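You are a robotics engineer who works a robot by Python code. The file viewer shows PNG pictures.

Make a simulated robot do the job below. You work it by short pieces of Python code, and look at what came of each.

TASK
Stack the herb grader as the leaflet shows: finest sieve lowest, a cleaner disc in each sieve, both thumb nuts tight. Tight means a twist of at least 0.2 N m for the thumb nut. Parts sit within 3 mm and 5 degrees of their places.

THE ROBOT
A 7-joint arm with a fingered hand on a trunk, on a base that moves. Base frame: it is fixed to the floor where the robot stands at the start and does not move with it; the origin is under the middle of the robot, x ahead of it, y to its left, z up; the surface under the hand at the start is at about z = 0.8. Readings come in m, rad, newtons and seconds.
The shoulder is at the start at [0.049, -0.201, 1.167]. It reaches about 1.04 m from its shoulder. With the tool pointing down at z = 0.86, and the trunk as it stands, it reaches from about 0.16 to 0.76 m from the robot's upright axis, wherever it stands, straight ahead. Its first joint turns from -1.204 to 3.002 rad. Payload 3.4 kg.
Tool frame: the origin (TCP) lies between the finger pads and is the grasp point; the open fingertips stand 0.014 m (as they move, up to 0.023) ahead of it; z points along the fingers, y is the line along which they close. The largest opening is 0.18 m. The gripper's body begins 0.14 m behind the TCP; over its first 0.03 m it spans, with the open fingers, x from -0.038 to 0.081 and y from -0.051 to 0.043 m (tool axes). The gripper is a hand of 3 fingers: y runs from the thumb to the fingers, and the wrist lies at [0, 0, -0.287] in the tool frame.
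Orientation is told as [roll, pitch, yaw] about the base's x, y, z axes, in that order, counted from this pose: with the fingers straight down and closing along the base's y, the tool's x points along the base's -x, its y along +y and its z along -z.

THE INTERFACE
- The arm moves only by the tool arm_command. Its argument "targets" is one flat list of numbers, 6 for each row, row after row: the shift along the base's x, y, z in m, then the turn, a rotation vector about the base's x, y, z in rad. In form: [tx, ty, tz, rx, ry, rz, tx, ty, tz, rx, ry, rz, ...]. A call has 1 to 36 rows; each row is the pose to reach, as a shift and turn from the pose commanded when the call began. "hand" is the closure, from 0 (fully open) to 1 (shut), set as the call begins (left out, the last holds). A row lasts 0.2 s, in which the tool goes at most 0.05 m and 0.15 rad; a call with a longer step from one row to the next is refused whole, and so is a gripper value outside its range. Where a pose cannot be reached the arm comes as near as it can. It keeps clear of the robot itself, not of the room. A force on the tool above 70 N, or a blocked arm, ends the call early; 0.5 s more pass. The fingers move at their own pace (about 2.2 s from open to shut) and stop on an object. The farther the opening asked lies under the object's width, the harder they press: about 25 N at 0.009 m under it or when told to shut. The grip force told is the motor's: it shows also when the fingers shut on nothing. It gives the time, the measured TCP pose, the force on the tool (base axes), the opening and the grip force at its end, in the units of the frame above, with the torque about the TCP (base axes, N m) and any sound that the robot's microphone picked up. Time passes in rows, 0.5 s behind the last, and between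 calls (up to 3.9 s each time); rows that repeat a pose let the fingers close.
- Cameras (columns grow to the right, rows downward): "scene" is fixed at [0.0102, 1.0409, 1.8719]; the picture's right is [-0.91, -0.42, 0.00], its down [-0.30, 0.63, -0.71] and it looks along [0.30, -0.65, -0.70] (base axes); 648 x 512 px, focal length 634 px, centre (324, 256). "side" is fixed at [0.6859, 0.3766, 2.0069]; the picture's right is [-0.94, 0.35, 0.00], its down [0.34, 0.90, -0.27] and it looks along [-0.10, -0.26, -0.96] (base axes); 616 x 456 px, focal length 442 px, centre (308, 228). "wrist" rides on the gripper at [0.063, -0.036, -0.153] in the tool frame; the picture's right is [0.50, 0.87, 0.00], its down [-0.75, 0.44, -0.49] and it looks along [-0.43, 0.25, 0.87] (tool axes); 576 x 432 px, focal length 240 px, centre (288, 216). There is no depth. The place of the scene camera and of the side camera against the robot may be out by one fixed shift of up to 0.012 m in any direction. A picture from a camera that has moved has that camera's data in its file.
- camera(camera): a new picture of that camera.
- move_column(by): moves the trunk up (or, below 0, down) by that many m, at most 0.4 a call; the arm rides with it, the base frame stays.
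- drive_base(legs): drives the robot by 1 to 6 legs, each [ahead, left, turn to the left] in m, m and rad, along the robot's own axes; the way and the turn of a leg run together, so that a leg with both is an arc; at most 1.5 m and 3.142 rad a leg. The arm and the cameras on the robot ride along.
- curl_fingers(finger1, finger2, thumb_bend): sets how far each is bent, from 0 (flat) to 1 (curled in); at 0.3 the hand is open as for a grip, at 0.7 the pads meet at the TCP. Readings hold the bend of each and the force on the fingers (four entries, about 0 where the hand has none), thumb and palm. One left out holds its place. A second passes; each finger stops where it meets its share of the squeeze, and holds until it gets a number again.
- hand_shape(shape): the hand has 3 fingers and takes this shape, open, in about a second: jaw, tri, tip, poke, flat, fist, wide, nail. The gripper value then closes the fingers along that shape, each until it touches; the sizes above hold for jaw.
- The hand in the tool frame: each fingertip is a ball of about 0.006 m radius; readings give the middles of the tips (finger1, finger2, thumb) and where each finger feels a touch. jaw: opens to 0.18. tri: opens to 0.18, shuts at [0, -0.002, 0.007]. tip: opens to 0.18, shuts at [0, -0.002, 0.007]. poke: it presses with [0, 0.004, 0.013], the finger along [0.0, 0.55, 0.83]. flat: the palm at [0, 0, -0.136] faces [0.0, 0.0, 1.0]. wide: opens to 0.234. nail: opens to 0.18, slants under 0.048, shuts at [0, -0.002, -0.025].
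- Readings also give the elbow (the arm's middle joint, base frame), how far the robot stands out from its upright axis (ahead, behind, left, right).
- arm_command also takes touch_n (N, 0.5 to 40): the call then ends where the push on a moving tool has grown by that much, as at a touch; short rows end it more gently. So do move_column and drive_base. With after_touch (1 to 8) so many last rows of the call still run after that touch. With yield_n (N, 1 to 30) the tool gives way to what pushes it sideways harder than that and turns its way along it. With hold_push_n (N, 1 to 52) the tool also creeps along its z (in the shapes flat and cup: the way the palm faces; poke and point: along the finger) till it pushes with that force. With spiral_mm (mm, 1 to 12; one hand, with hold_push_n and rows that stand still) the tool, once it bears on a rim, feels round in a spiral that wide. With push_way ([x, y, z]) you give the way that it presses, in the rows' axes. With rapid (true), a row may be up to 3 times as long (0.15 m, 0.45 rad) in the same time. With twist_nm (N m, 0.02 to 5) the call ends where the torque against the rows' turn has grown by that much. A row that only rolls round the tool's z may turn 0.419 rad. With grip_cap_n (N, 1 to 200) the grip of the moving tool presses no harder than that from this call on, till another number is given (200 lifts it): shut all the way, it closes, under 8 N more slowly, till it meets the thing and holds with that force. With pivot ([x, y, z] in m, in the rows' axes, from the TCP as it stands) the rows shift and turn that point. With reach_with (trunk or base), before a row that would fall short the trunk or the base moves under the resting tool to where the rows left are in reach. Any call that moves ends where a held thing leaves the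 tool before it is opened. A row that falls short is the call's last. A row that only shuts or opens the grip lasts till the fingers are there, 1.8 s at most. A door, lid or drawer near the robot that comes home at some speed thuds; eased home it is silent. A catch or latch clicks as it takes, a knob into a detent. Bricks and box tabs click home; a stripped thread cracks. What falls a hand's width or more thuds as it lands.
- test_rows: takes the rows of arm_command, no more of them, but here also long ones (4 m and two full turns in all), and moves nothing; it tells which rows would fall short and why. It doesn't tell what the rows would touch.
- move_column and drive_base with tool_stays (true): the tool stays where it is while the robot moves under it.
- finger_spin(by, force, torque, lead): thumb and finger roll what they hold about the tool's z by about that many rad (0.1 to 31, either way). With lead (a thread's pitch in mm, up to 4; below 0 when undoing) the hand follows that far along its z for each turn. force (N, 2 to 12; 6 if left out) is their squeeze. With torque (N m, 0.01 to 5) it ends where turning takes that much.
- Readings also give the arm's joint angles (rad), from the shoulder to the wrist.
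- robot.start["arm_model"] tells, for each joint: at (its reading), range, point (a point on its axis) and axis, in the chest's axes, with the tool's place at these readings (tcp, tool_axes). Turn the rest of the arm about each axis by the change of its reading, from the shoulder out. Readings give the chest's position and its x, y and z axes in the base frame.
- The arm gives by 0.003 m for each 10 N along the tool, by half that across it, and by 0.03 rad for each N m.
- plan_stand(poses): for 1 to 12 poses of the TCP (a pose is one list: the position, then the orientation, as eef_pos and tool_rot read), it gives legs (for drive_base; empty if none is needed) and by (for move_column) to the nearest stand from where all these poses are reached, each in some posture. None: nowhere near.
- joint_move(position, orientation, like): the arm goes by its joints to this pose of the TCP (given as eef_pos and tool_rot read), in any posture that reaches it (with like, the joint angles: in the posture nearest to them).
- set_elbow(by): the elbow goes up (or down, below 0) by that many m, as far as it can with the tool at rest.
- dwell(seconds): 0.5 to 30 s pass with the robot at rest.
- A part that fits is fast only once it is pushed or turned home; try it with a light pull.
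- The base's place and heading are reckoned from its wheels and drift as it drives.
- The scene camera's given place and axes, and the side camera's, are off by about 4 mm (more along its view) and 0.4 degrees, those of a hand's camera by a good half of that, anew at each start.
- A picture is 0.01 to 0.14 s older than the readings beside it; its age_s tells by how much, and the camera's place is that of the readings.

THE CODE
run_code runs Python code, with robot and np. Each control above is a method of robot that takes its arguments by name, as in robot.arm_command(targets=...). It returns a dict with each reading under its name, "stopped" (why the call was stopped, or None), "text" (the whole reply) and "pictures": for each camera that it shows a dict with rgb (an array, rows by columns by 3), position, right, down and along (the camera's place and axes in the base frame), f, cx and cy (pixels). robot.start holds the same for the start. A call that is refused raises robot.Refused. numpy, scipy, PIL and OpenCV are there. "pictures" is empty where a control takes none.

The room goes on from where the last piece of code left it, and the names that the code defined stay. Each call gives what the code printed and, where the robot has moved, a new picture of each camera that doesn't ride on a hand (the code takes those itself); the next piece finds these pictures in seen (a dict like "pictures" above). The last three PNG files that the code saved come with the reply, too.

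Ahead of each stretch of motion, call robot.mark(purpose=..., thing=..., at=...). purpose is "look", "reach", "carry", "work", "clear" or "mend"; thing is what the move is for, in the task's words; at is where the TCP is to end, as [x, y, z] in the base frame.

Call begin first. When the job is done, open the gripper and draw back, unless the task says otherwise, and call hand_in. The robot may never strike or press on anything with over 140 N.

Request:
begin()

```text
The code runs in /workdir/runs/start0.
t: 0.0
eef_pos: [0.5016, -0.1383, 1.0858]
tool_rot: [-0.001, -0.001, 0.001]
force: [-0.3, -0.2, -0.3]
moment: [-0.03, 0.01, 0.02]
gripper_width: 0.1798
gripper_force: 0.0
shape: jaw
bend: [0.3, 0.3, 0.3]
finger forces: [0.1, 0.0, 0.0, 0.0, 0.1, 0.0]
fingertips: [[0.0827, 0.0478, 0.0072], [-0.0827, 0.048, 0.0069], [-0.0002, -0.096, 0.0073]]
joint angles: [1.799, 0.7, -1.192, 1.693, -1.41, 2.016, 2.616]
elbow: [0.3571, -0.4262, 1.2214]
trunk travel left (down, up): [-0.275, 0.267]
robot x, y, heading: [-0.0005, -0.0017, 0.001]
stands out: [0.613, 0.254, 0.238, 0.513]
chest position: [0.0412, -0.0042, 1.1697]
chest axes: [[0.9943, 0.0004, -0.1068], [0.0, 1.0, 0.004], [0.1068, -0.0039, 0.9943]]
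at 0 s; pictures: scene, side
```

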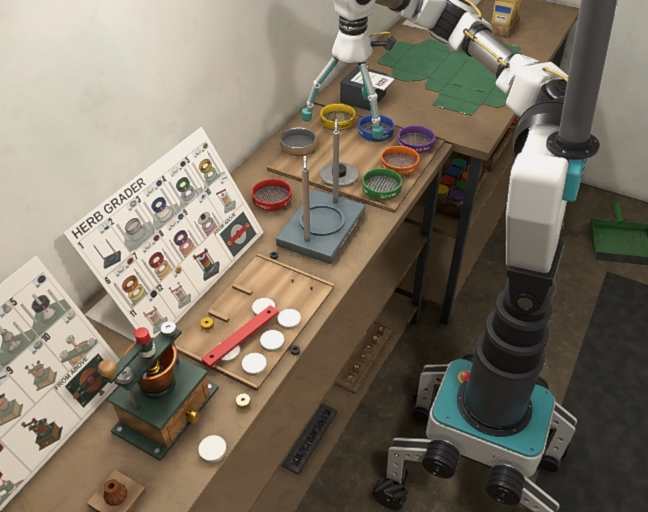

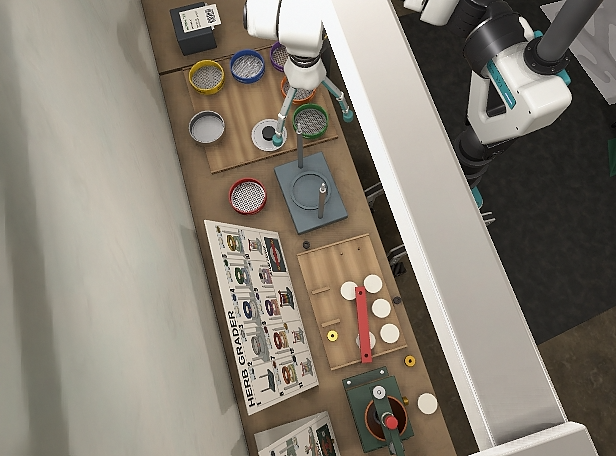

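```python
from PIL import Image
import cv2, json
print(robot.start.keys())
print(robot.start['arm_model'])
def save(p,name,box=None,s=1):
    im=Image.fromarray(p['rgb'] if isinstance(p,dict) else p)
    if box: im=im.crop(box)
    if s!=1: im=im.resize((int(im.width*s),int(im.height*s)),Image.LANCZOS)
    im.save(name)
P0=robot.start['pictures']
r=robot.camera(camera='wrist')
print(r.keys()); print(r['text'])
w=r['pictures']['wrist']
print({k:v for k,v in w.items() if k!='rgb'})
save(w,'w.png',s=2)
save(P0['scene'],'a.png',(55,115,275,345),5)
save(P0['side'],'b.png',(170,20,450,430),3)
```

```text
dict_keys(['stopped', 'text', 't', 'eef_pos', 'tool_rot', 'force', 'moment', 'gripper_width', 'gripper_force', 'shape', 'bend', 'finger forces', 'fingertips', 'joint angles', 'elbow', 'trunk travel left (down, up)', 'robot x, y, heading', 'stands out', 'chest position', 'chest axes', 'pictures', 'arm_model'])
{'at': [1.80031, 0.70023, -1.19136, 1.69227, -1.41023, 2.01498, 2.6166], 'range': [[-1.15192, 2.96706], [-0.40143, 2.56563], [-2.56563, 2.56563], [0.03491, 2.51327], [-2.86234, 2.86234], [-2.00713, 2.00713], [-3.00197, 3.00197]], 'point': [[0.0072, -0.1214, -0.0013], [0.0071, -0.1964, -0.001], [0.0928, -0.2707, 0.0203], [0.3086, -0.4213, 0.0861], [0.3797, -0.3499, 0.1478], [0.4192, -0.127, 0.2552], [0.4257, -0.1275, 0.2006]], 'axis': [[-0.0004, -1.0, 0.0039], [0.2382, -0.0039, -0.9712], [0.7424, -0.644, 0.1847], [-0.4533, -0.2798, 0.8463], [0.3998, 0.7848, 0.4736], [-0.8589, 0.5012, -0.1055], [0.1173, -0.0081, -0.9931]], 'slides': [False, False, False, False, False, False, False], 'tcp': [0.4529, -0.1294, -0.03], 'tool_axes': [[-0.9931, 0.0, -0.1173], [0.001, 1.0, -0.008], [0.1173, -0.0081, -0.9931]]}
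dict_keys(['stopped', 'text', 'taken', 'pictures'])
taken
{'position': array([ 0.4375, -0.1744,  1.2378]), 'right': array([-0.4983,  0.867 ,  0.0013]), 'down': array([0.7549, 0.4332, 0.4924]), 'along': array([ 0.4263,  0.2464, -0.8704]), 'f': 239.6, 'cx': 288.0, 'cy': 216.0, 'age_s': 0.046}
at 0 s; pictures: w.png, a.png, b.png
```

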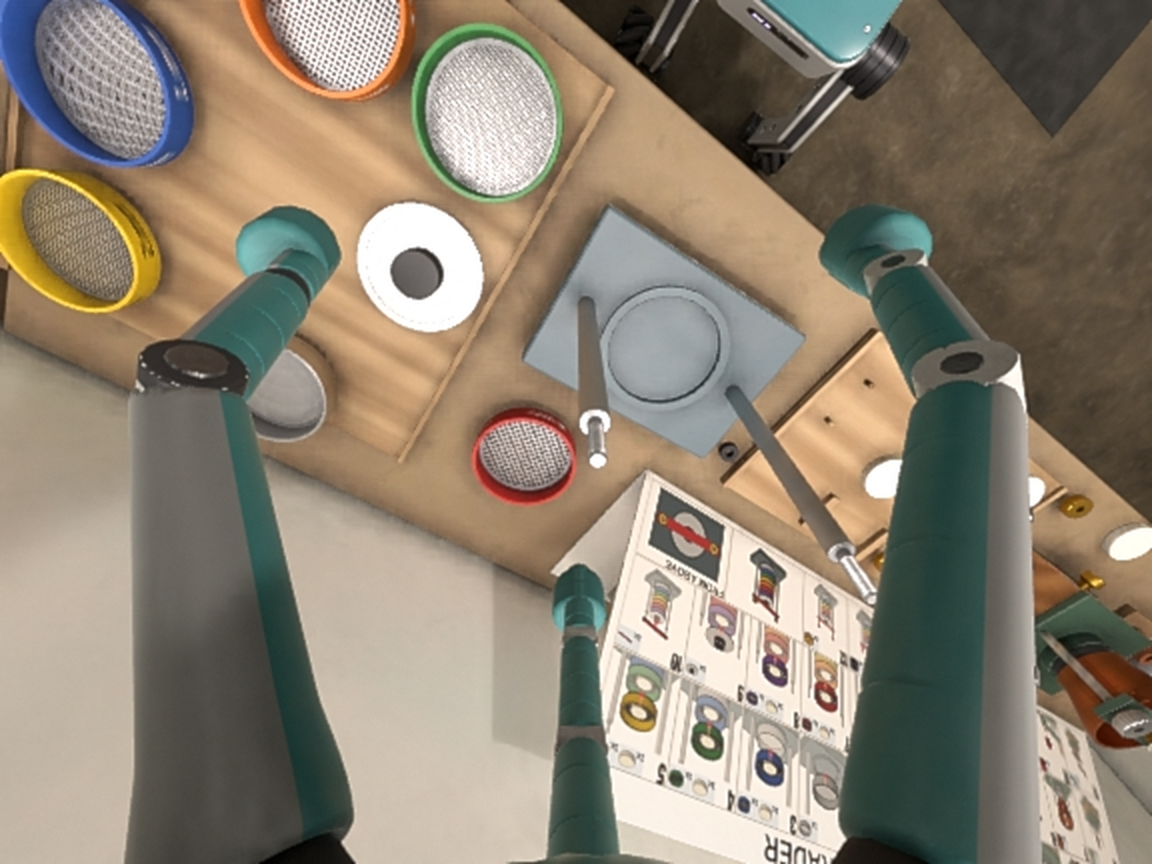

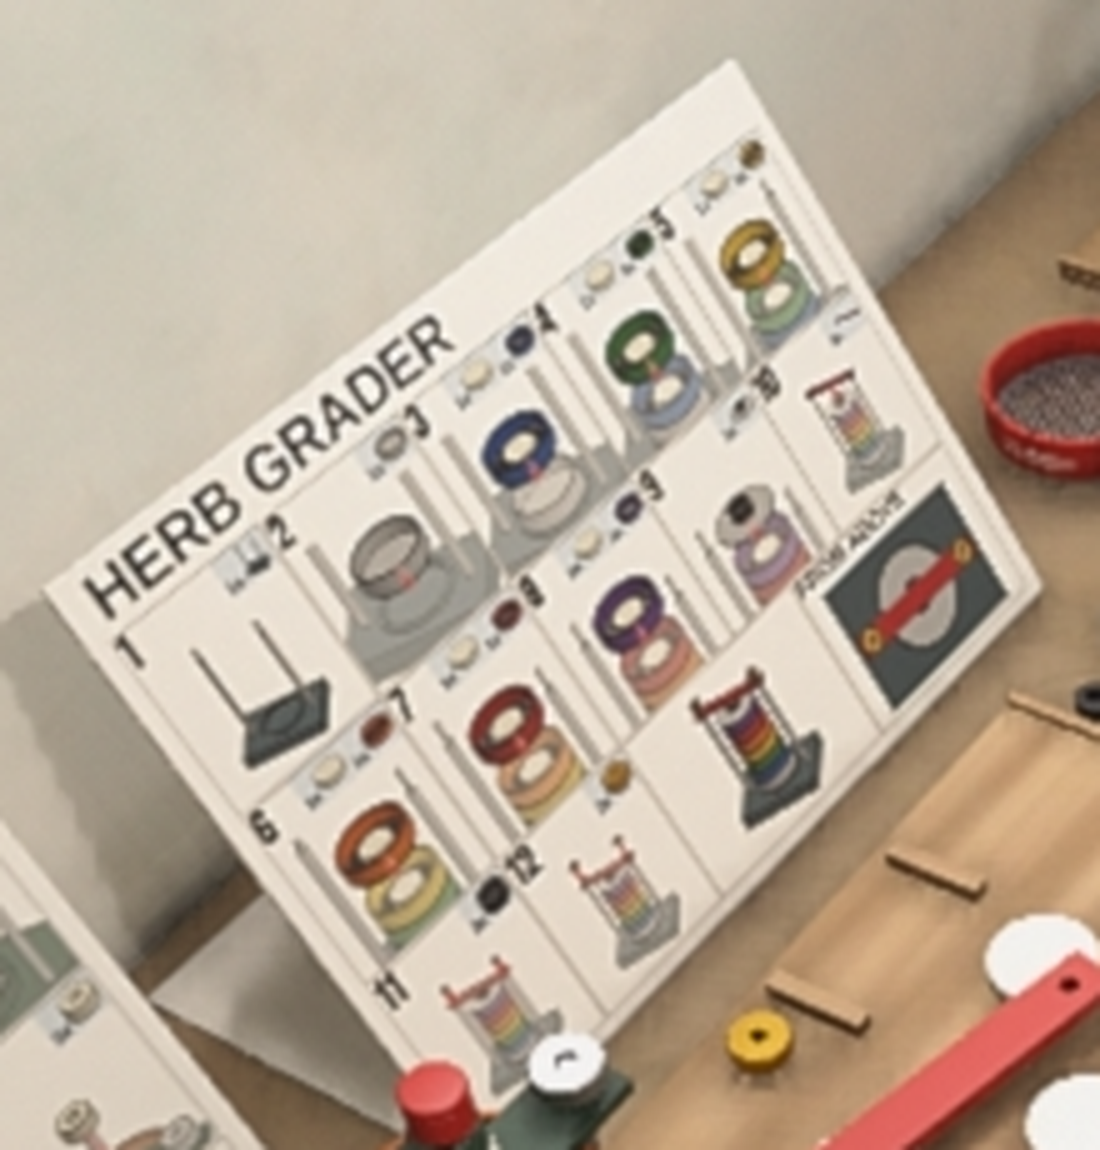

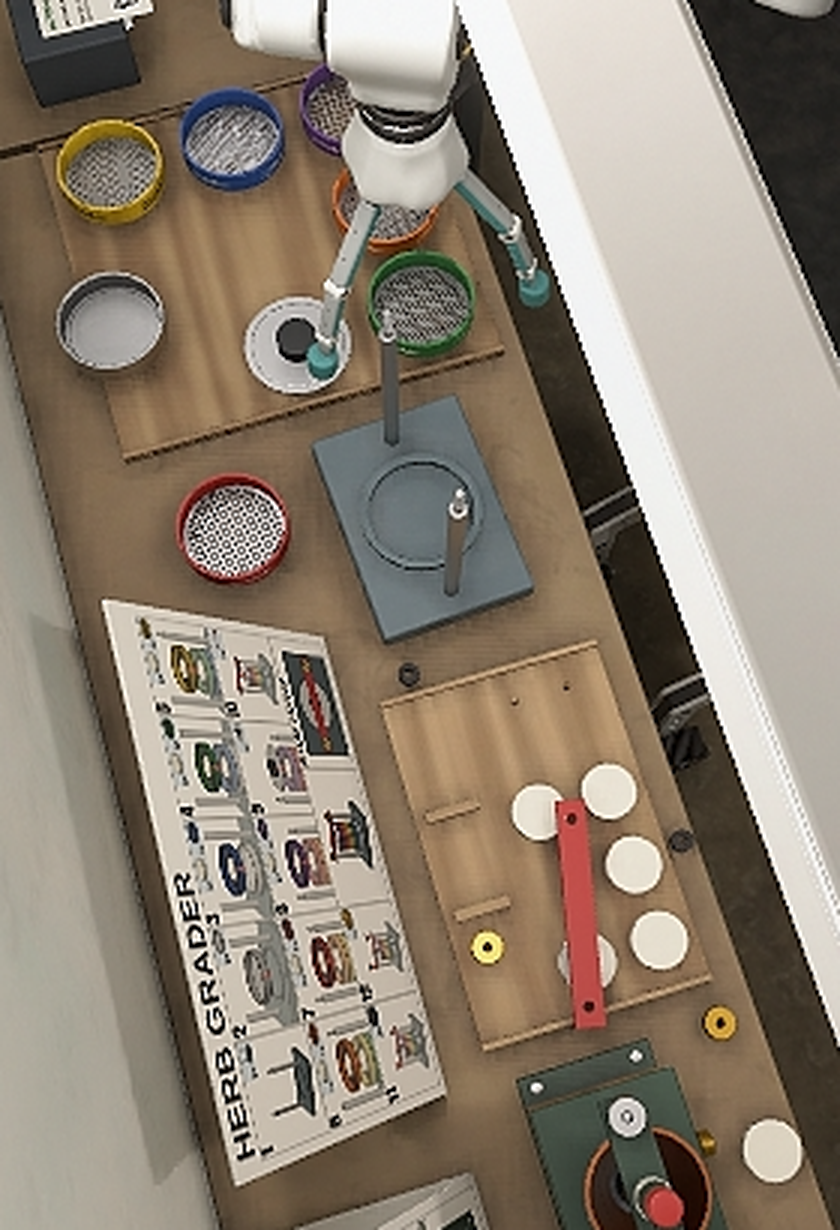

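```python
def avg(cam,n=8):
    ps=[robot.camera(camera=cam)['pictures'][cam] for i in range(n)]
    p=dict(ps[0]); p['rgb']=np.mean([q['rgb'].astype(float) for q in ps],0).round().astype(np.uint8); return p
S0=avg('scene'); D0=avg('side'); W0=avg('wrist')
for p in (S0,D0): print({k:v for k,v in p.items() if k!='rgb'})
def rect(p,quad,W,H):
    M=cv2.getPerspectiveTransform(np.float32(quad),np.float32([[0,0],[W,0],[W,H],[0,H]]))
    return cv2.warpPerspective(p['rgb'],M,(W,H),flags=cv2.INTER_CUBIC)
save(rect(S0,[[64,232.5],[201.5,126.5],[263,232],[143,347]],1400,1000),'a.png')
save(S0,'b.png',(240,85,460,275),5)
save(S0,'c.png',(160,235,350,475),5)
```

```text
{'position': array([0.0102, 1.0409, 1.8719]), 'right': array([-0.9061, -0.423 ,  0.    ]), 'down': array([-0.296 ,  0.634 , -0.7144]), 'along': array([ 0.3022, -0.6474, -0.6997]), 'f': 634.3, 'cx': 324.0, 'cy': 256.0, 'age_s': 0.091}
{'position': array([0.6859, 0.3766, 2.0069]), 'right': array([-0.9356,  0.353 ,  0.    ]), 'down': array([ 0.3396,  0.9001, -0.273 ]), 'along': array([-0.0964, -0.2554, -0.962 ]), 'f': 442.5, 'cx': 308.0, 'cy': 228.0, 'age_s': 0.075}
at 0 s; pictures: a.png, b.png, c.png
```

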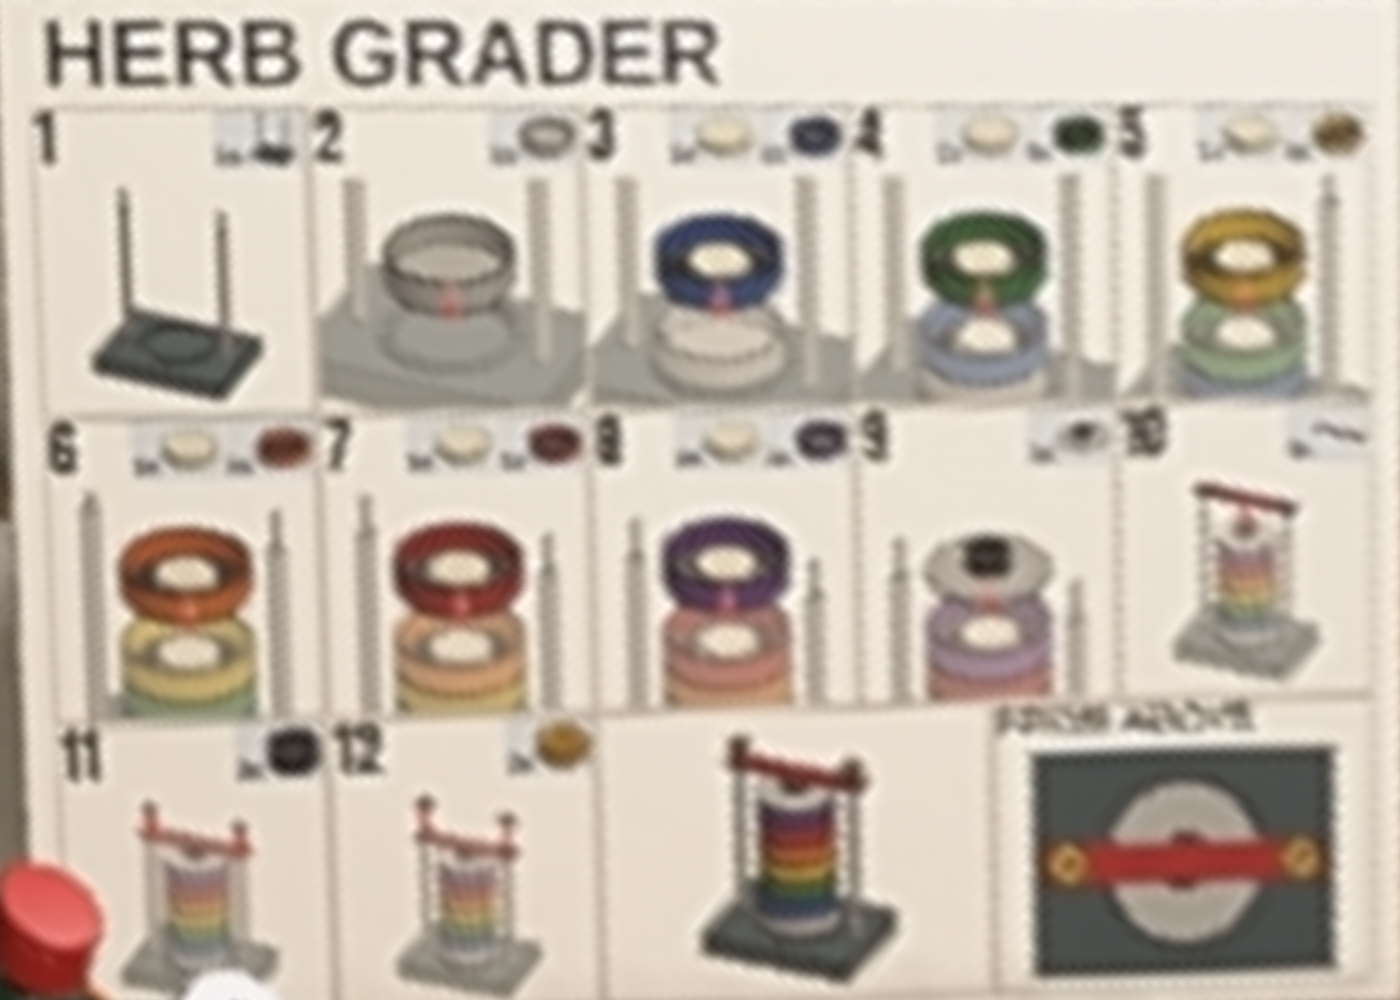

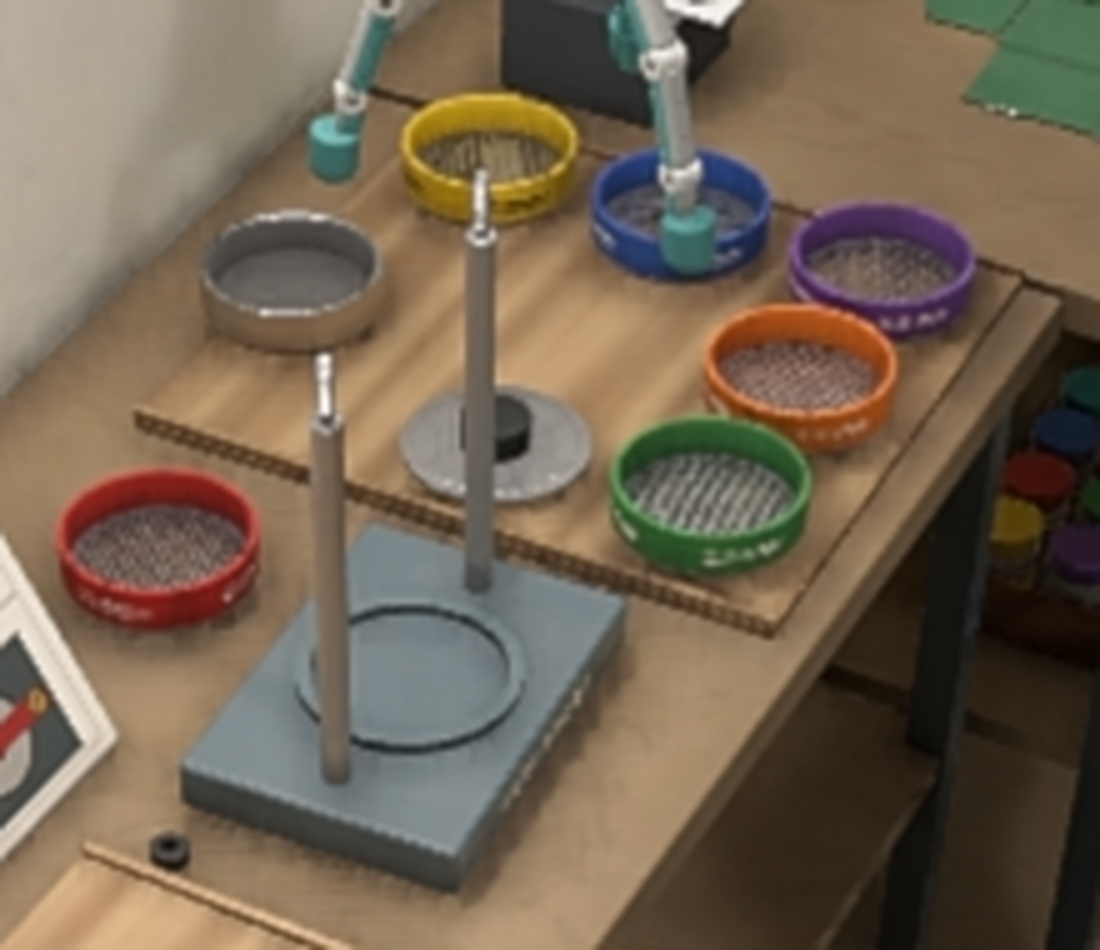

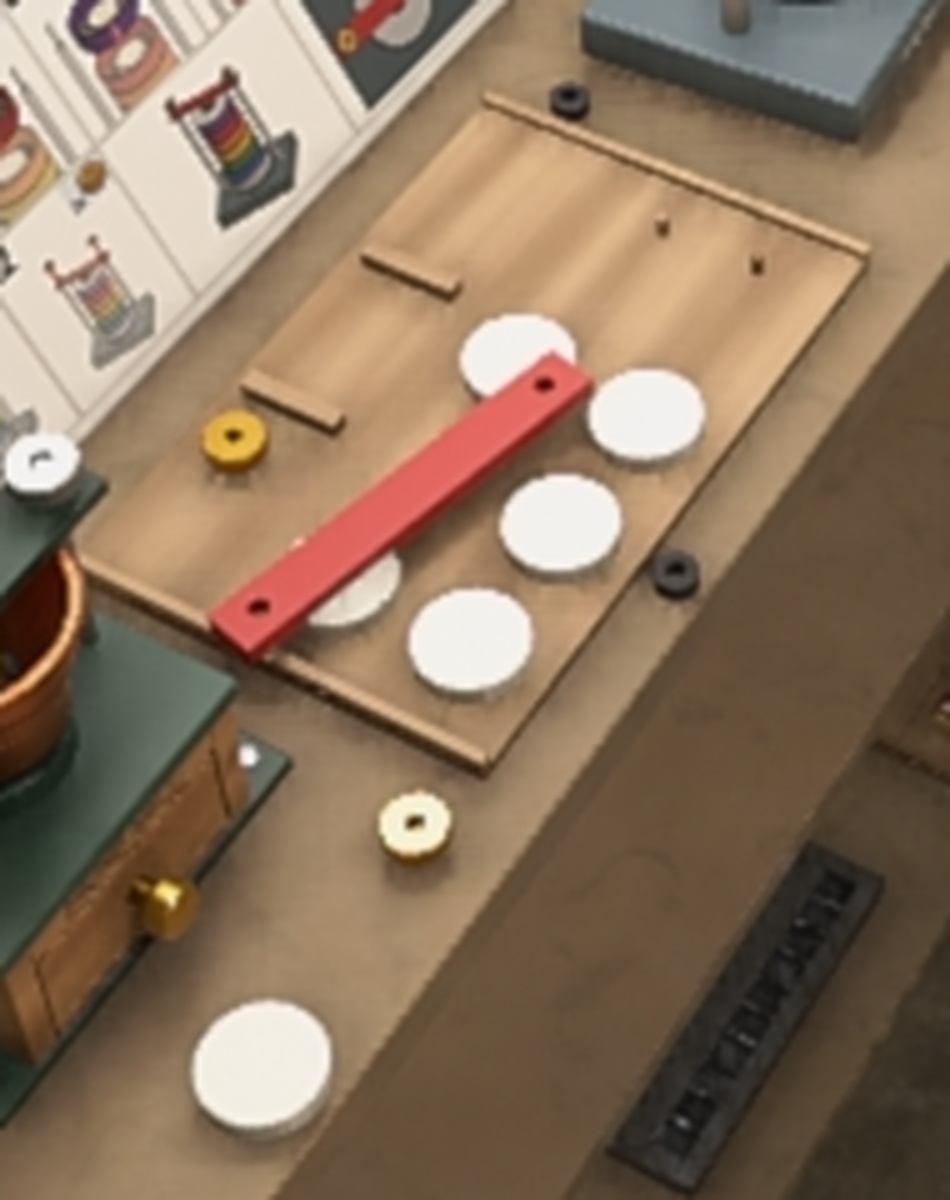

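```python
np.set_printoptions(precision=4,suppress=True,linewidth=160)
def ray(p,u,v):
    d=np.array(p['along'])+np.array(p['right'])*(u-p['cx'])/p['f']+np.array(p['down'])*(v-p['cy'])/p['f']
    return np.array(p['position']),d/np.linalg.norm(d)
def proj(p,X):
    X=np.asarray(X,float); d=X-np.array(p['position']); z=d@np.array(p['along'])
    return np.stack([p['cx']+p['f']*(d@np.array(p['right']))/z,p['cy']+p['f']*(d@np.array(p['down']))/z],-1)
def onz(p,u,v,z):
    o,d=ray(p,u,v); return o+d*(z-o[2])/d[2]
def tri(obs):
    A=np.zeros((3,3));b=np.zeros(3)
    for p,u,v in obs:
        o,d=ray(p,u,v); M=np.eye(3)-np.outer(d,d); A+=M; b+=M@o
    X=np.linalg.solve(A,b)
    return X,[np.round(proj(p,X)-[u,v],1).tolist() for p,u,v in obs]
sb=lambda X,Y:(S0,240+X/5,85+Y/5)
sc=lambda X,Y:(S0,160+X/5,235+Y/5)
sd=lambda X,Y:(D0,170+X/3,20+Y/3)
wr=lambda X,Y:(W0,X/2,Y/2)
pts={'rod1top':[sb(482,172),sd(387,315),wr(597,459)],
'rod2top':[sb(324,357),sd(460,494),wr(871,598)],
'ring':[sb(411,674),sd(421,513),wr(664,346)],
'bc1':[sb(626,600),sd(456,397),wr(610,204)],
'bc2':[sb(459,853),sd(533,589),wr(804,337)],
'bc3':[sb(182,768),sd(386,639),wr(706,456)],
'bc4':[sb(369,528),sd(313,444),wr(524,357)],
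'pan':[sb(292,263),sd(110,320)],
'yellow':[sb(490,144),sd(110,163)],
'blue':[sb(681,199),sd(232,132)],
'green':[sb(711,479),sd(421,298),wr(487,111)],
'red':[sb(159,536),sd(233,528),wr(523,459)],
'lidknob':[sb(496,412),sd(296,338),wr(415,273)],
'w1':[sc(569,97),sd(408,675),wr(729,451)],
'w2':[sc(676,569),sd(680,840)],
'n1':[sc(234,435),sd(487,947)],
'n2':[sc(415,821),sd(720,1023),wr(1075,506)],
'd1':[sc(518,357),sd(540,811)],
'd2':[sc(646,413),sd(608,790)],
'd3':[sc(561,521),sd(633,864)],
'd4':[sc(471,638),sd(659,939)],
'd5':[sc(340,576),sd(587,960)],
'd6':[sc(262,1064),sd(772,1150),wr(1130,541)],
'bh1':[sc(544,384),sd(571,819)],
'bh2':[sc(259,607),sd(588,1006)],
'rail1a':[sc(363,257),sd(428,817)],'rail1b':[sc(457,289),sd(478,803)],
'rail2a':[sc(244,384),sd(456,915)],'rail2b':[sc(339,420),sd(508,900)],
'peg1':[sc(661,220),sd(514,700)],'peg2':[sc(757,259),sd(566,685)],
}
for k,o in pts.items():
    print(k,*tri(o), tri(o[:2])[0] if len(o)>2 else '')
save(W0,'a.png',(0,0,300,240),4)
save(W0,'b.png',(230,80,576,330),4)
save(D0,'c.png',(280,225,450,425),6)
```

```text
rod1top [ 0.522  -0.115   1.0745] [[-1.4, -0.0], [0.4, -0.8], [0.9, -2.2]] [ 0.5213 -0.1165  1.0723]
rod2top [0.5241 0.044  1.0733] [[-1.3, -0.1], [-0.3, -0.7], [2.0, -2.1]] [0.5226 0.0443 1.0728]
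ring [ 0.5213 -0.036   0.8306] [[-1.2, 0.0], [0.6, -0.5], [-0.1, -0.7]] [ 0.5212 -0.038   0.8278]
bc1 [ 0.4474 -0.1374  0.8276] [[-1.3, 0.1], [0.3, -0.4], [0.2, -1.4]] [ 0.4466 -0.139   0.8257]
bc2 [0.4505 0.0682 0.8269] [[-2.5, 0.2], [0.2, -1.0], [1.2, -2.0]] [0.4485 0.0673 0.8252]
bc3 [0.5952 0.0682 0.8274] [[-1.3, -0.6], [0.6, -0.1], [-0.1, -1.1]] [0.5952 0.0651 0.822 ]
bc4 [ 0.5935 -0.139   0.8258] [[-1.0, -0.4], [0.5, 0.0], [-0.3, -1.0]] [ 0.5937 -0.1426  0.8213]
pan [ 0.7369 -0.3356  0.8288] [[-0.7, 0.3], [0.3, -0.7]] 
yellow [ 0.6857 -0.5068  0.8265] [[-0.0, 0.0], [0.0, -0.1]] 
blue [ 0.5568 -0.4969  0.8279] [[-0.1, 0.1], [0.1, -0.2]] 
green [ 0.4417 -0.2453  0.8322] [[-0.8, 0.0], [0.7, 0.1], [-1.1, -0.9]] [ 0.4418 -0.2491  0.8288]
red [ 0.6929 -0.0884  0.8229] [[-1.3, -0.2], [0.2, -0.7], [0.5, -0.9]] [ 0.6924 -0.0895  0.8204]
lidknob [ 0.571  -0.2495  0.8323] [[-1.4, 0.2], [0.7, -0.6], [-0.4, -0.9]] [ 0.5711 -0.2527  0.8291]
w1 [0.5868 0.1003 0.8043] [[-1.4, -0.2], [0.3, -0.6], [0.4, -0.9]] [0.5861 0.0992 0.8019]
w2 [0.4107 0.3296 0.8014] [[-0.8, 0.3], [0.3, -0.6]] 
n1 [0.6094 0.3559 0.8167] [[-0.6, 0.2], [0.2, -0.5]] 
n2 [0.4465 0.4857 0.8078] [[-1.4, 0.0], [-0.9, -0.4], [1.8, -1.1]] [0.4442 0.4864 0.8097]
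d1 [0.5214 0.2626 0.8134] [[-0.3, 0.1], [0.1, -0.3]] 
d2 [0.4563 0.2663 0.8119] [[-0.5, 0.2], [0.2, -0.4]] 
d3 [0.4614 0.335  0.813 ] [[-0.6, 0.2], [0.2, -0.5]] 
d4 [0.4659 0.403  0.8127] [[-0.5, 0.1], [0.2, -0.4]] 
d5 [0.5316 0.3973 0.8106] [[-0.4, 0.1], [0.2, -0.3]] 
d6 [0.4466 0.5968 0.8042] [[-1.2, -0.4], [-0.6, -0.0], [1.3, -1.1]] [0.4447 0.5969 0.8041]
bh1 [0.4992 0.2794 0.8236] [[-0.6, 0.2], [0.2, -0.5]] 
bh2 [0.5471 0.4325 0.8234] [[-0.5, 0.1], [0.2, -0.4]] 
rail1a [0.6181 0.2321 0.8052] [[0.3, -0.1], [-0.1, 0.2]] 
rail1b [0.5697 0.2348 0.8074] [[-0.7, 0.2], [0.3, -0.6]] 
rail2a [0.6256 0.3217 0.8069] [[0.2, -0.1], [-0.0, 0.1]] 
rail2b [0.5767 0.3247 0.8095] [[-0.6, 0.2], [0.2, -0.5]] 
peg1 [0.5044 0.1585 0.8092] [[-0.5, 0.2], [0.2, -0.4]] 
peg2 [0.4537 0.1621 0.8091] [[-0.6, 0.2], [0.3, -0.5]]
at 0 s; pictures: a.png, b.png, c.png
```

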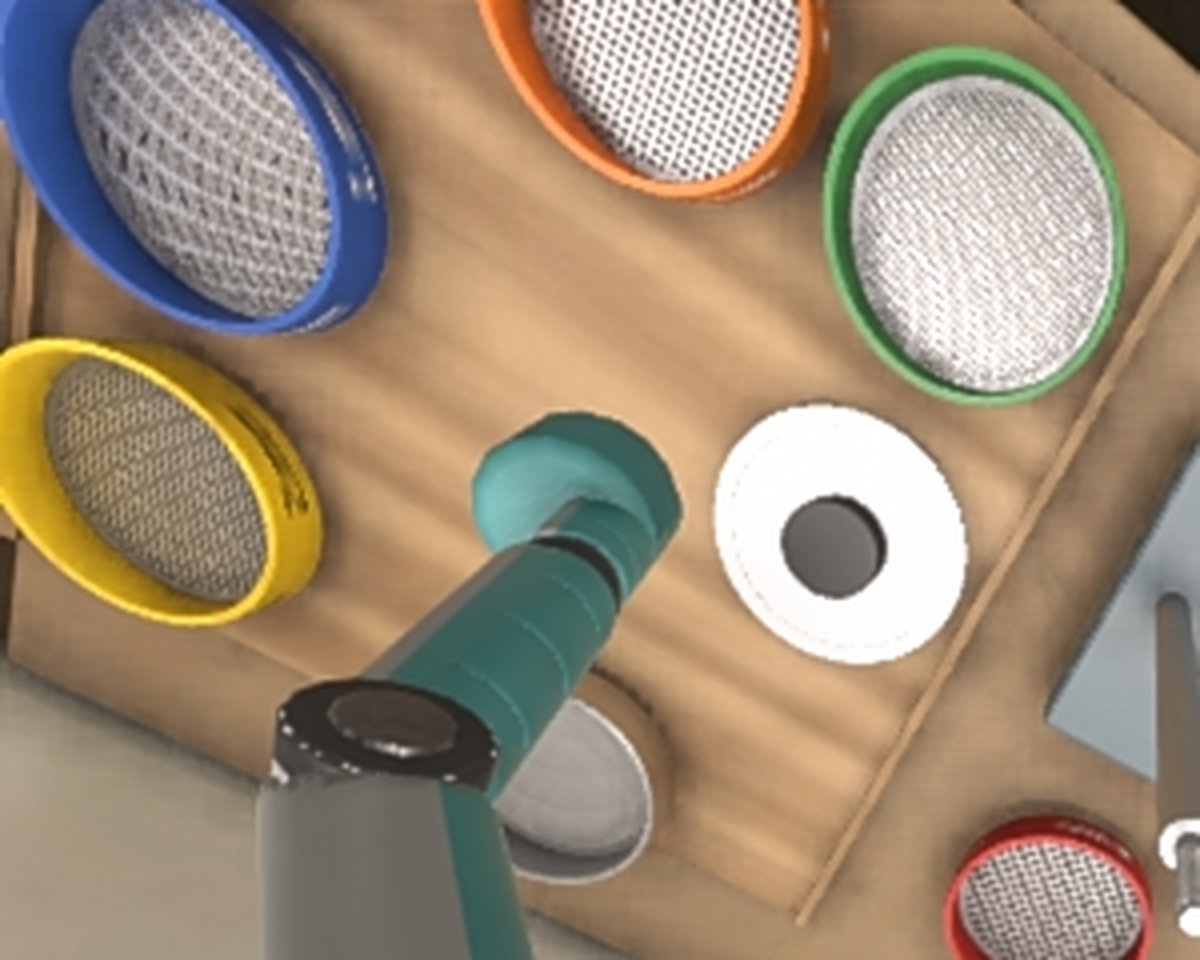

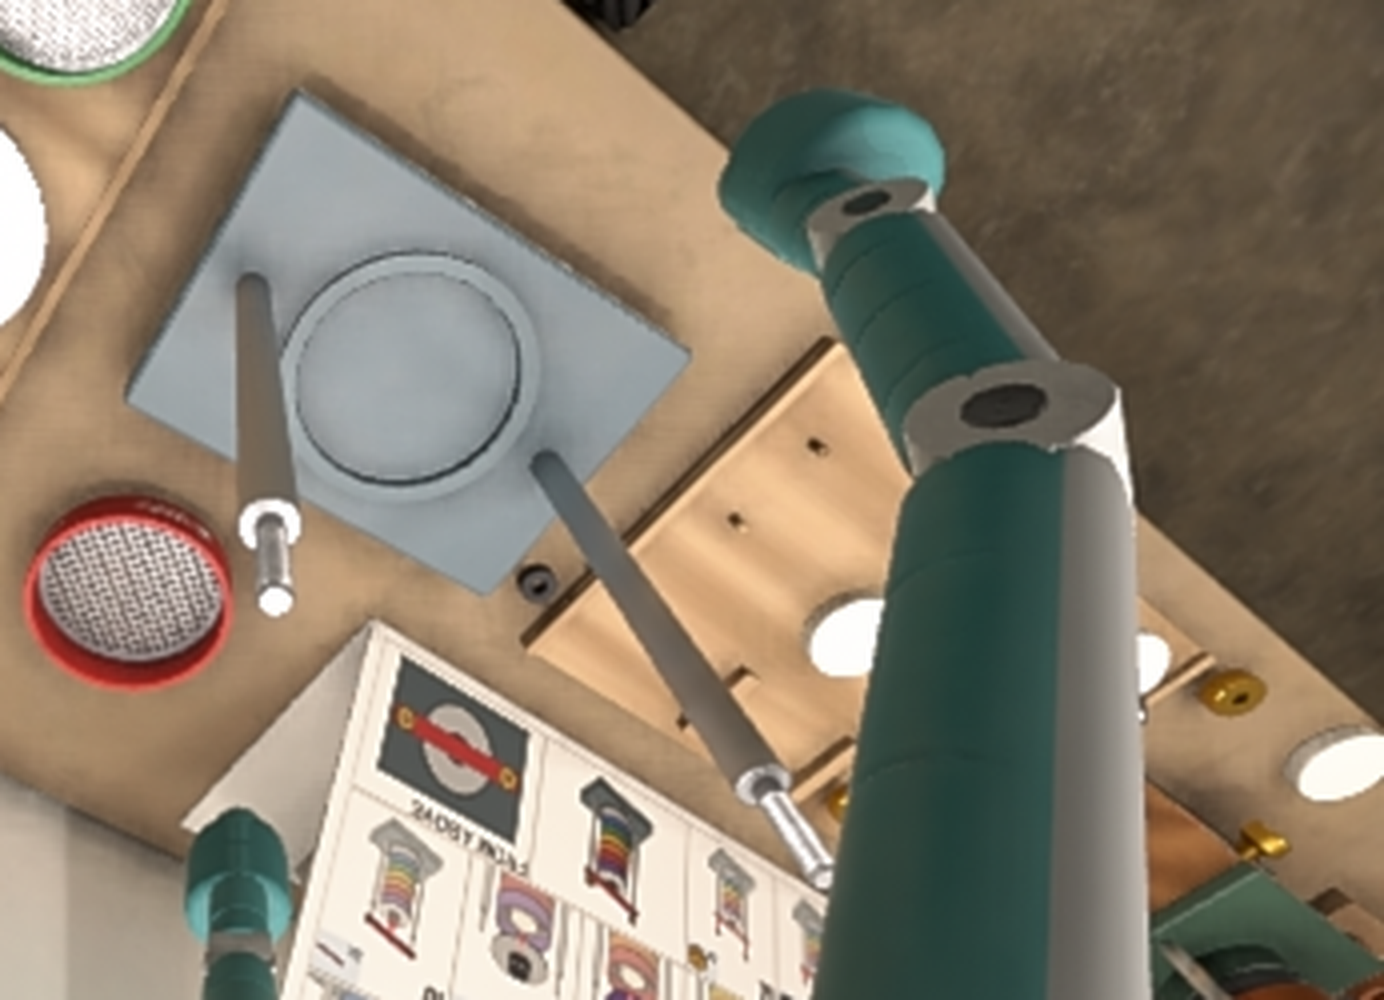

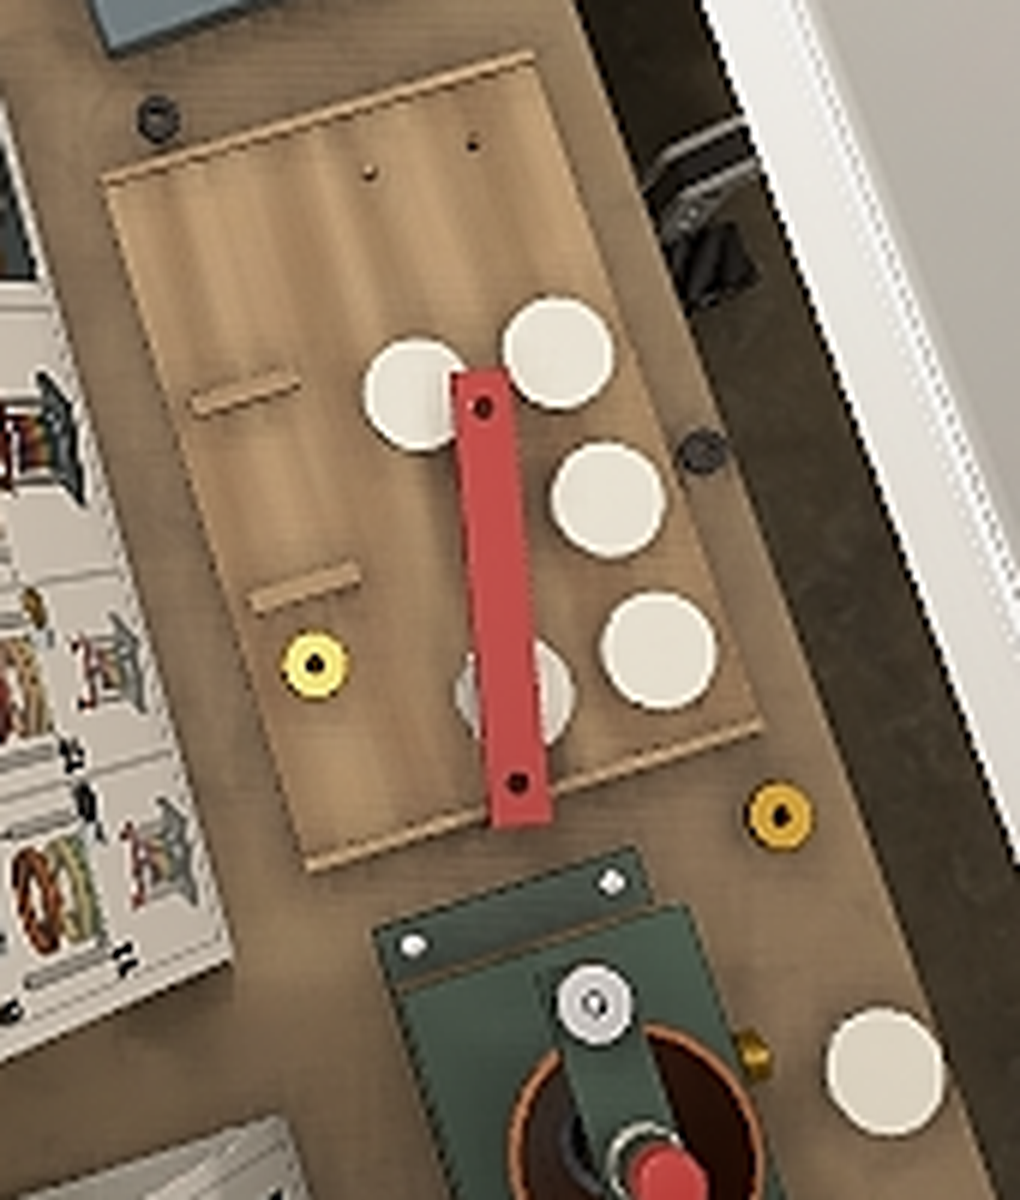

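```python
save(S0,'a.png',(280,0,480,150),6)
save(D0,'b.png',(220,0,380,170),6)
from scipy.spatial.transform import Rotation as Rot
R0=np.diag([-1.,1.,-1.])
def Rof(rpy): return Rot.from_euler('xyz',rpy).as_matrix()@R0
st=robot.start
Rt=Rof(st['tool_rot']); pt=np.array(st['eef_pos'])
for f in st['fingertips']:
    X=pt+Rt@np.array(f); print(X,proj(S0,X),proj(D0,X),proj(W0,X))
for z in (0,-0.136,-0.187,-0.287):
    X=pt+Rt@np.array([0,0,z]); print(z,X,proj(S0,X),proj(D0,X))
```

```text
[ 0.4189 -0.0906  1.0785] [372.6939 133.9657] [344.1961 118.1465] [417.3785 127.0207]
[ 0.5843 -0.0902  1.0789] [305.8956 116.7901] [277.8164 140.7881] [287.615  290.6414]
[ 0.5019 -0.2343  1.0786] [362.9399  95.3594] [289.9553  79.1151] [154.5684 127.7319]
0 [ 0.5016 -0.1383  1.0858] [347.2313 112.181 ] [304.0131 110.645 ]
-0.136 [ 0.5015 -0.1382  1.2218] [348.8817  57.1187] [303.5221  75.5415]
-0.187 [ 0.5014 -0.1381  1.2728] [349.5615  34.4376] [303.2993  59.6089]
-0.287 [ 0.5013 -0.138   1.3728] [351.0062 -13.7668] [302.7787  22.3905]
at 0 s; pictures: a.png, b.png
```

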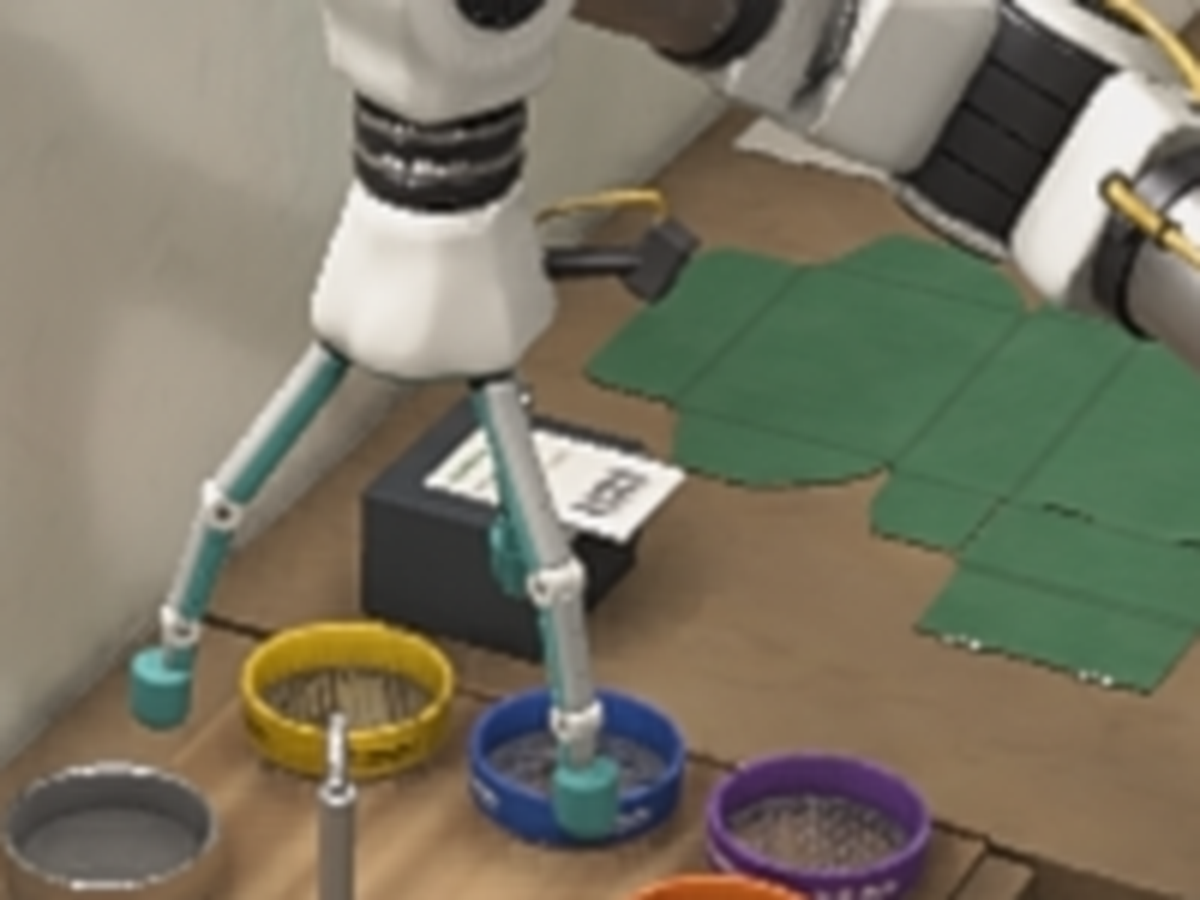

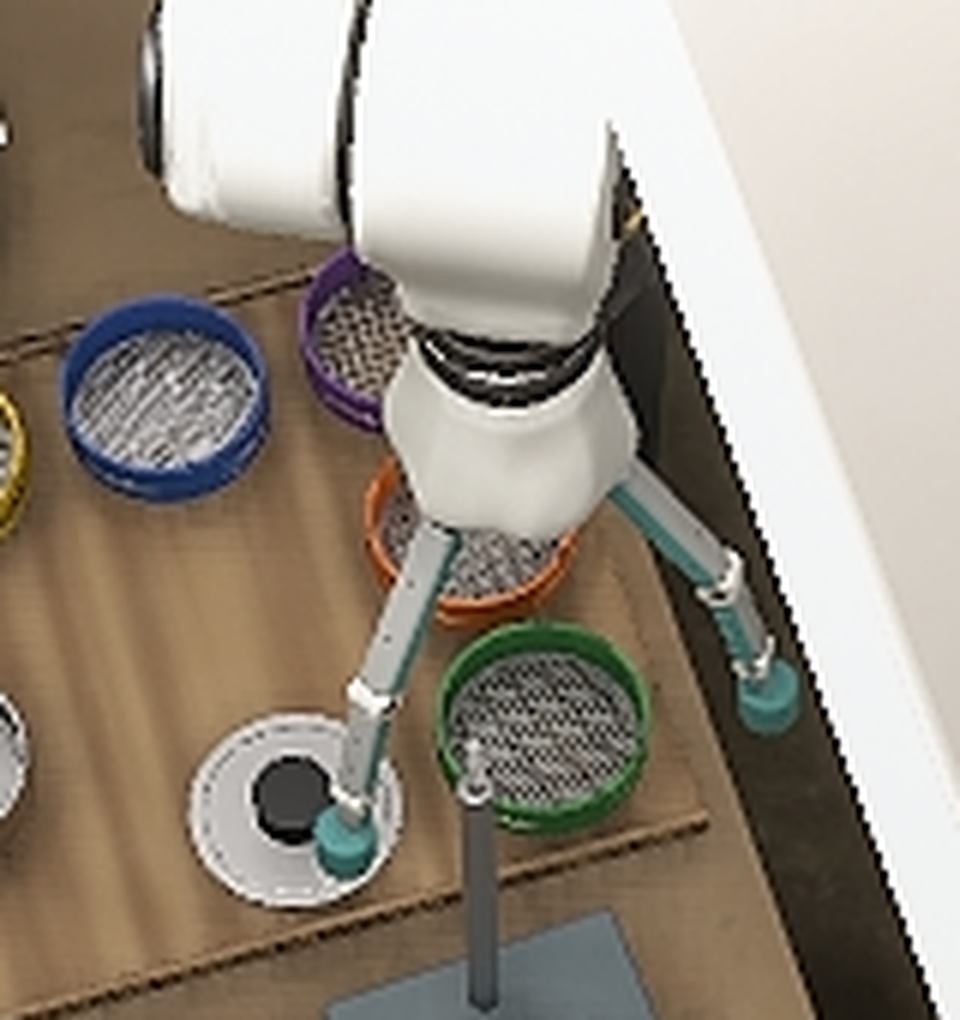

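```python
for nm,(u,v,z) in dict(wheelFL=(392,492,0.04),wheelFL_front=(375,492,0.04),legFR=(422,370,0.15),wheelFR=(420,412,0.04),tfront1=(445,147,0.796),tfront2=(186,512,0.796),tback=(290,124,0.796),tback2=(235,168,0.796),tableleg=(447,322,0),leg2=(418,305,0.15),shelf=(375,358,0.2)).items():
    print(nm,onz(S0,u,v,z))
print('side back edge',onz(D0,170,120,0.796),onz(D0,240,410,0.796),onz(D0,141,0,0.796))
print('leaflet',tri([(S0,201.5,126.5),sd(104,600)]),tri([(S0,263,232),sd(324,636)]),tri([(S0,64,232.5),sd(234,1184)]))
print('pads f1',tri([(S0,377.7,133.3),(D0,348,116.7),(W0,438.5,124)]),'f2',tri([(S0,306.7,115),(D0,277.5,140.8),(W0,289.5,299)]))
print('knuckle f1',tri([(S0,280+556/6,585/6),(D0,220+720/6,580/6)]),'f2',tri([(S0,280+222/6,505/6),(D0,220+368/6,697/6)]))
print('mill',tri([(S0,142.5,334),sd(663,1203)]),tri([(S0,168.5,327),sd(627,1116)]))
print('orange',onz(S0,240+800/5,85+360/5,0.829),'purple',onz(S0,240+882/5,85+253/5,0.829))
d=np.deg2rad
poses=[[0.737,-0.336,0.825,0,0,d(90)],[0.686,-0.507,0.825,0,0,d(120)],[0.43,-0.49,0.825,0,0,d(150)],[0.446,0.597,0.81,0,0,d(150)],[0.61,0.356,0.82,0,0,d(150)],[0.522,-0.036,0.85,0,0,d(150)],[0.522,-0.036,1.12,0,0,d(150)],[0.693,-0.088,0.82,0,0,d(120)]]
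print(robot.plan_stand(poses=poses)['text'])
print(robot.plan_stand(poses=poses[:3]+poses[5:])['text'])
print(robot.plan_stand(poses=poses[3:7])['text'])
```

```text
wheelFL [0.1903 0.1741 0.04  ]
wheelFL_front [0.2364 0.1956 0.04  ]
legFR [ 0.2369 -0.2042  0.15  ]
wheelFR [ 0.2033 -0.1216  0.04  ]
tfront1 [ 0.3463 -0.5201  0.796 ]
tfront2 [0.4239 0.7148 0.796 ]
tback [ 0.8154 -0.4365  0.796 ]
tback2 [ 0.8529 -0.1701  0.796 ]
tableleg [ 0.2416 -0.5636  0.    ]
leg2 [ 0.3411 -0.4671  0.15  ]
shelf [ 0.3832 -0.1484  0.2   ]
side back edge [ 0.838  -0.4148  0.796 ] [0.8967 0.4449 0.796 ] [ 0.8064 -0.8801  0.796 ]
leaflet (array([0.7989, 0.0248, 1.0607]), [[-0.9, 0.3], [0.5, -0.9]]) (array([0.6482, 0.0372, 0.8009]), [[-0.2, 0.0], [0.1, -0.1]]) (array([0.8372, 0.4423, 1.0603]), [[-1.1, 0.1], [0.5, -1.0]])
pads f1 (array([ 0.4099, -0.0867,  1.0859]), [[-1.7, -0.3], [0.6, -0.0], [0.7, -5.2]]) f2 (array([ 0.584 , -0.088 ,  1.0858]), [[-1.2, -0.3], [0.5, -0.6], [0.4, -1.8]])
knuckle f1 (array([ 0.4299, -0.1028,  1.1595]), [[-0.6, 0.4], [0.3, -0.7]]) f2 (array([ 0.5645, -0.1047,  1.158 ]), [[-0.9, 0.6], [0.5, -1.1]])
mill (array([0.5735, 0.5605, 1.0276]), [[-0.3, 0.0], [0.1, -0.2]]) (array([0.5691, 0.505 , 0.9864]), [[-0.8, 0.2], [0.3, -0.6]])
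orange [ 0.4354 -0.3723  0.829 ] purple [ 0.4288 -0.4924  0.829 ]
legs: [[0.075, 0.075, 0.0], [0.0, 0.0, 0.524]]
by: -0.2
legs: [[0.075, 0.0, 0.0]]
by: -0.1
legs: [[0.075, 0.3, 0.0]]
by: 0.0
at 0 s; pictures: scene, side
```

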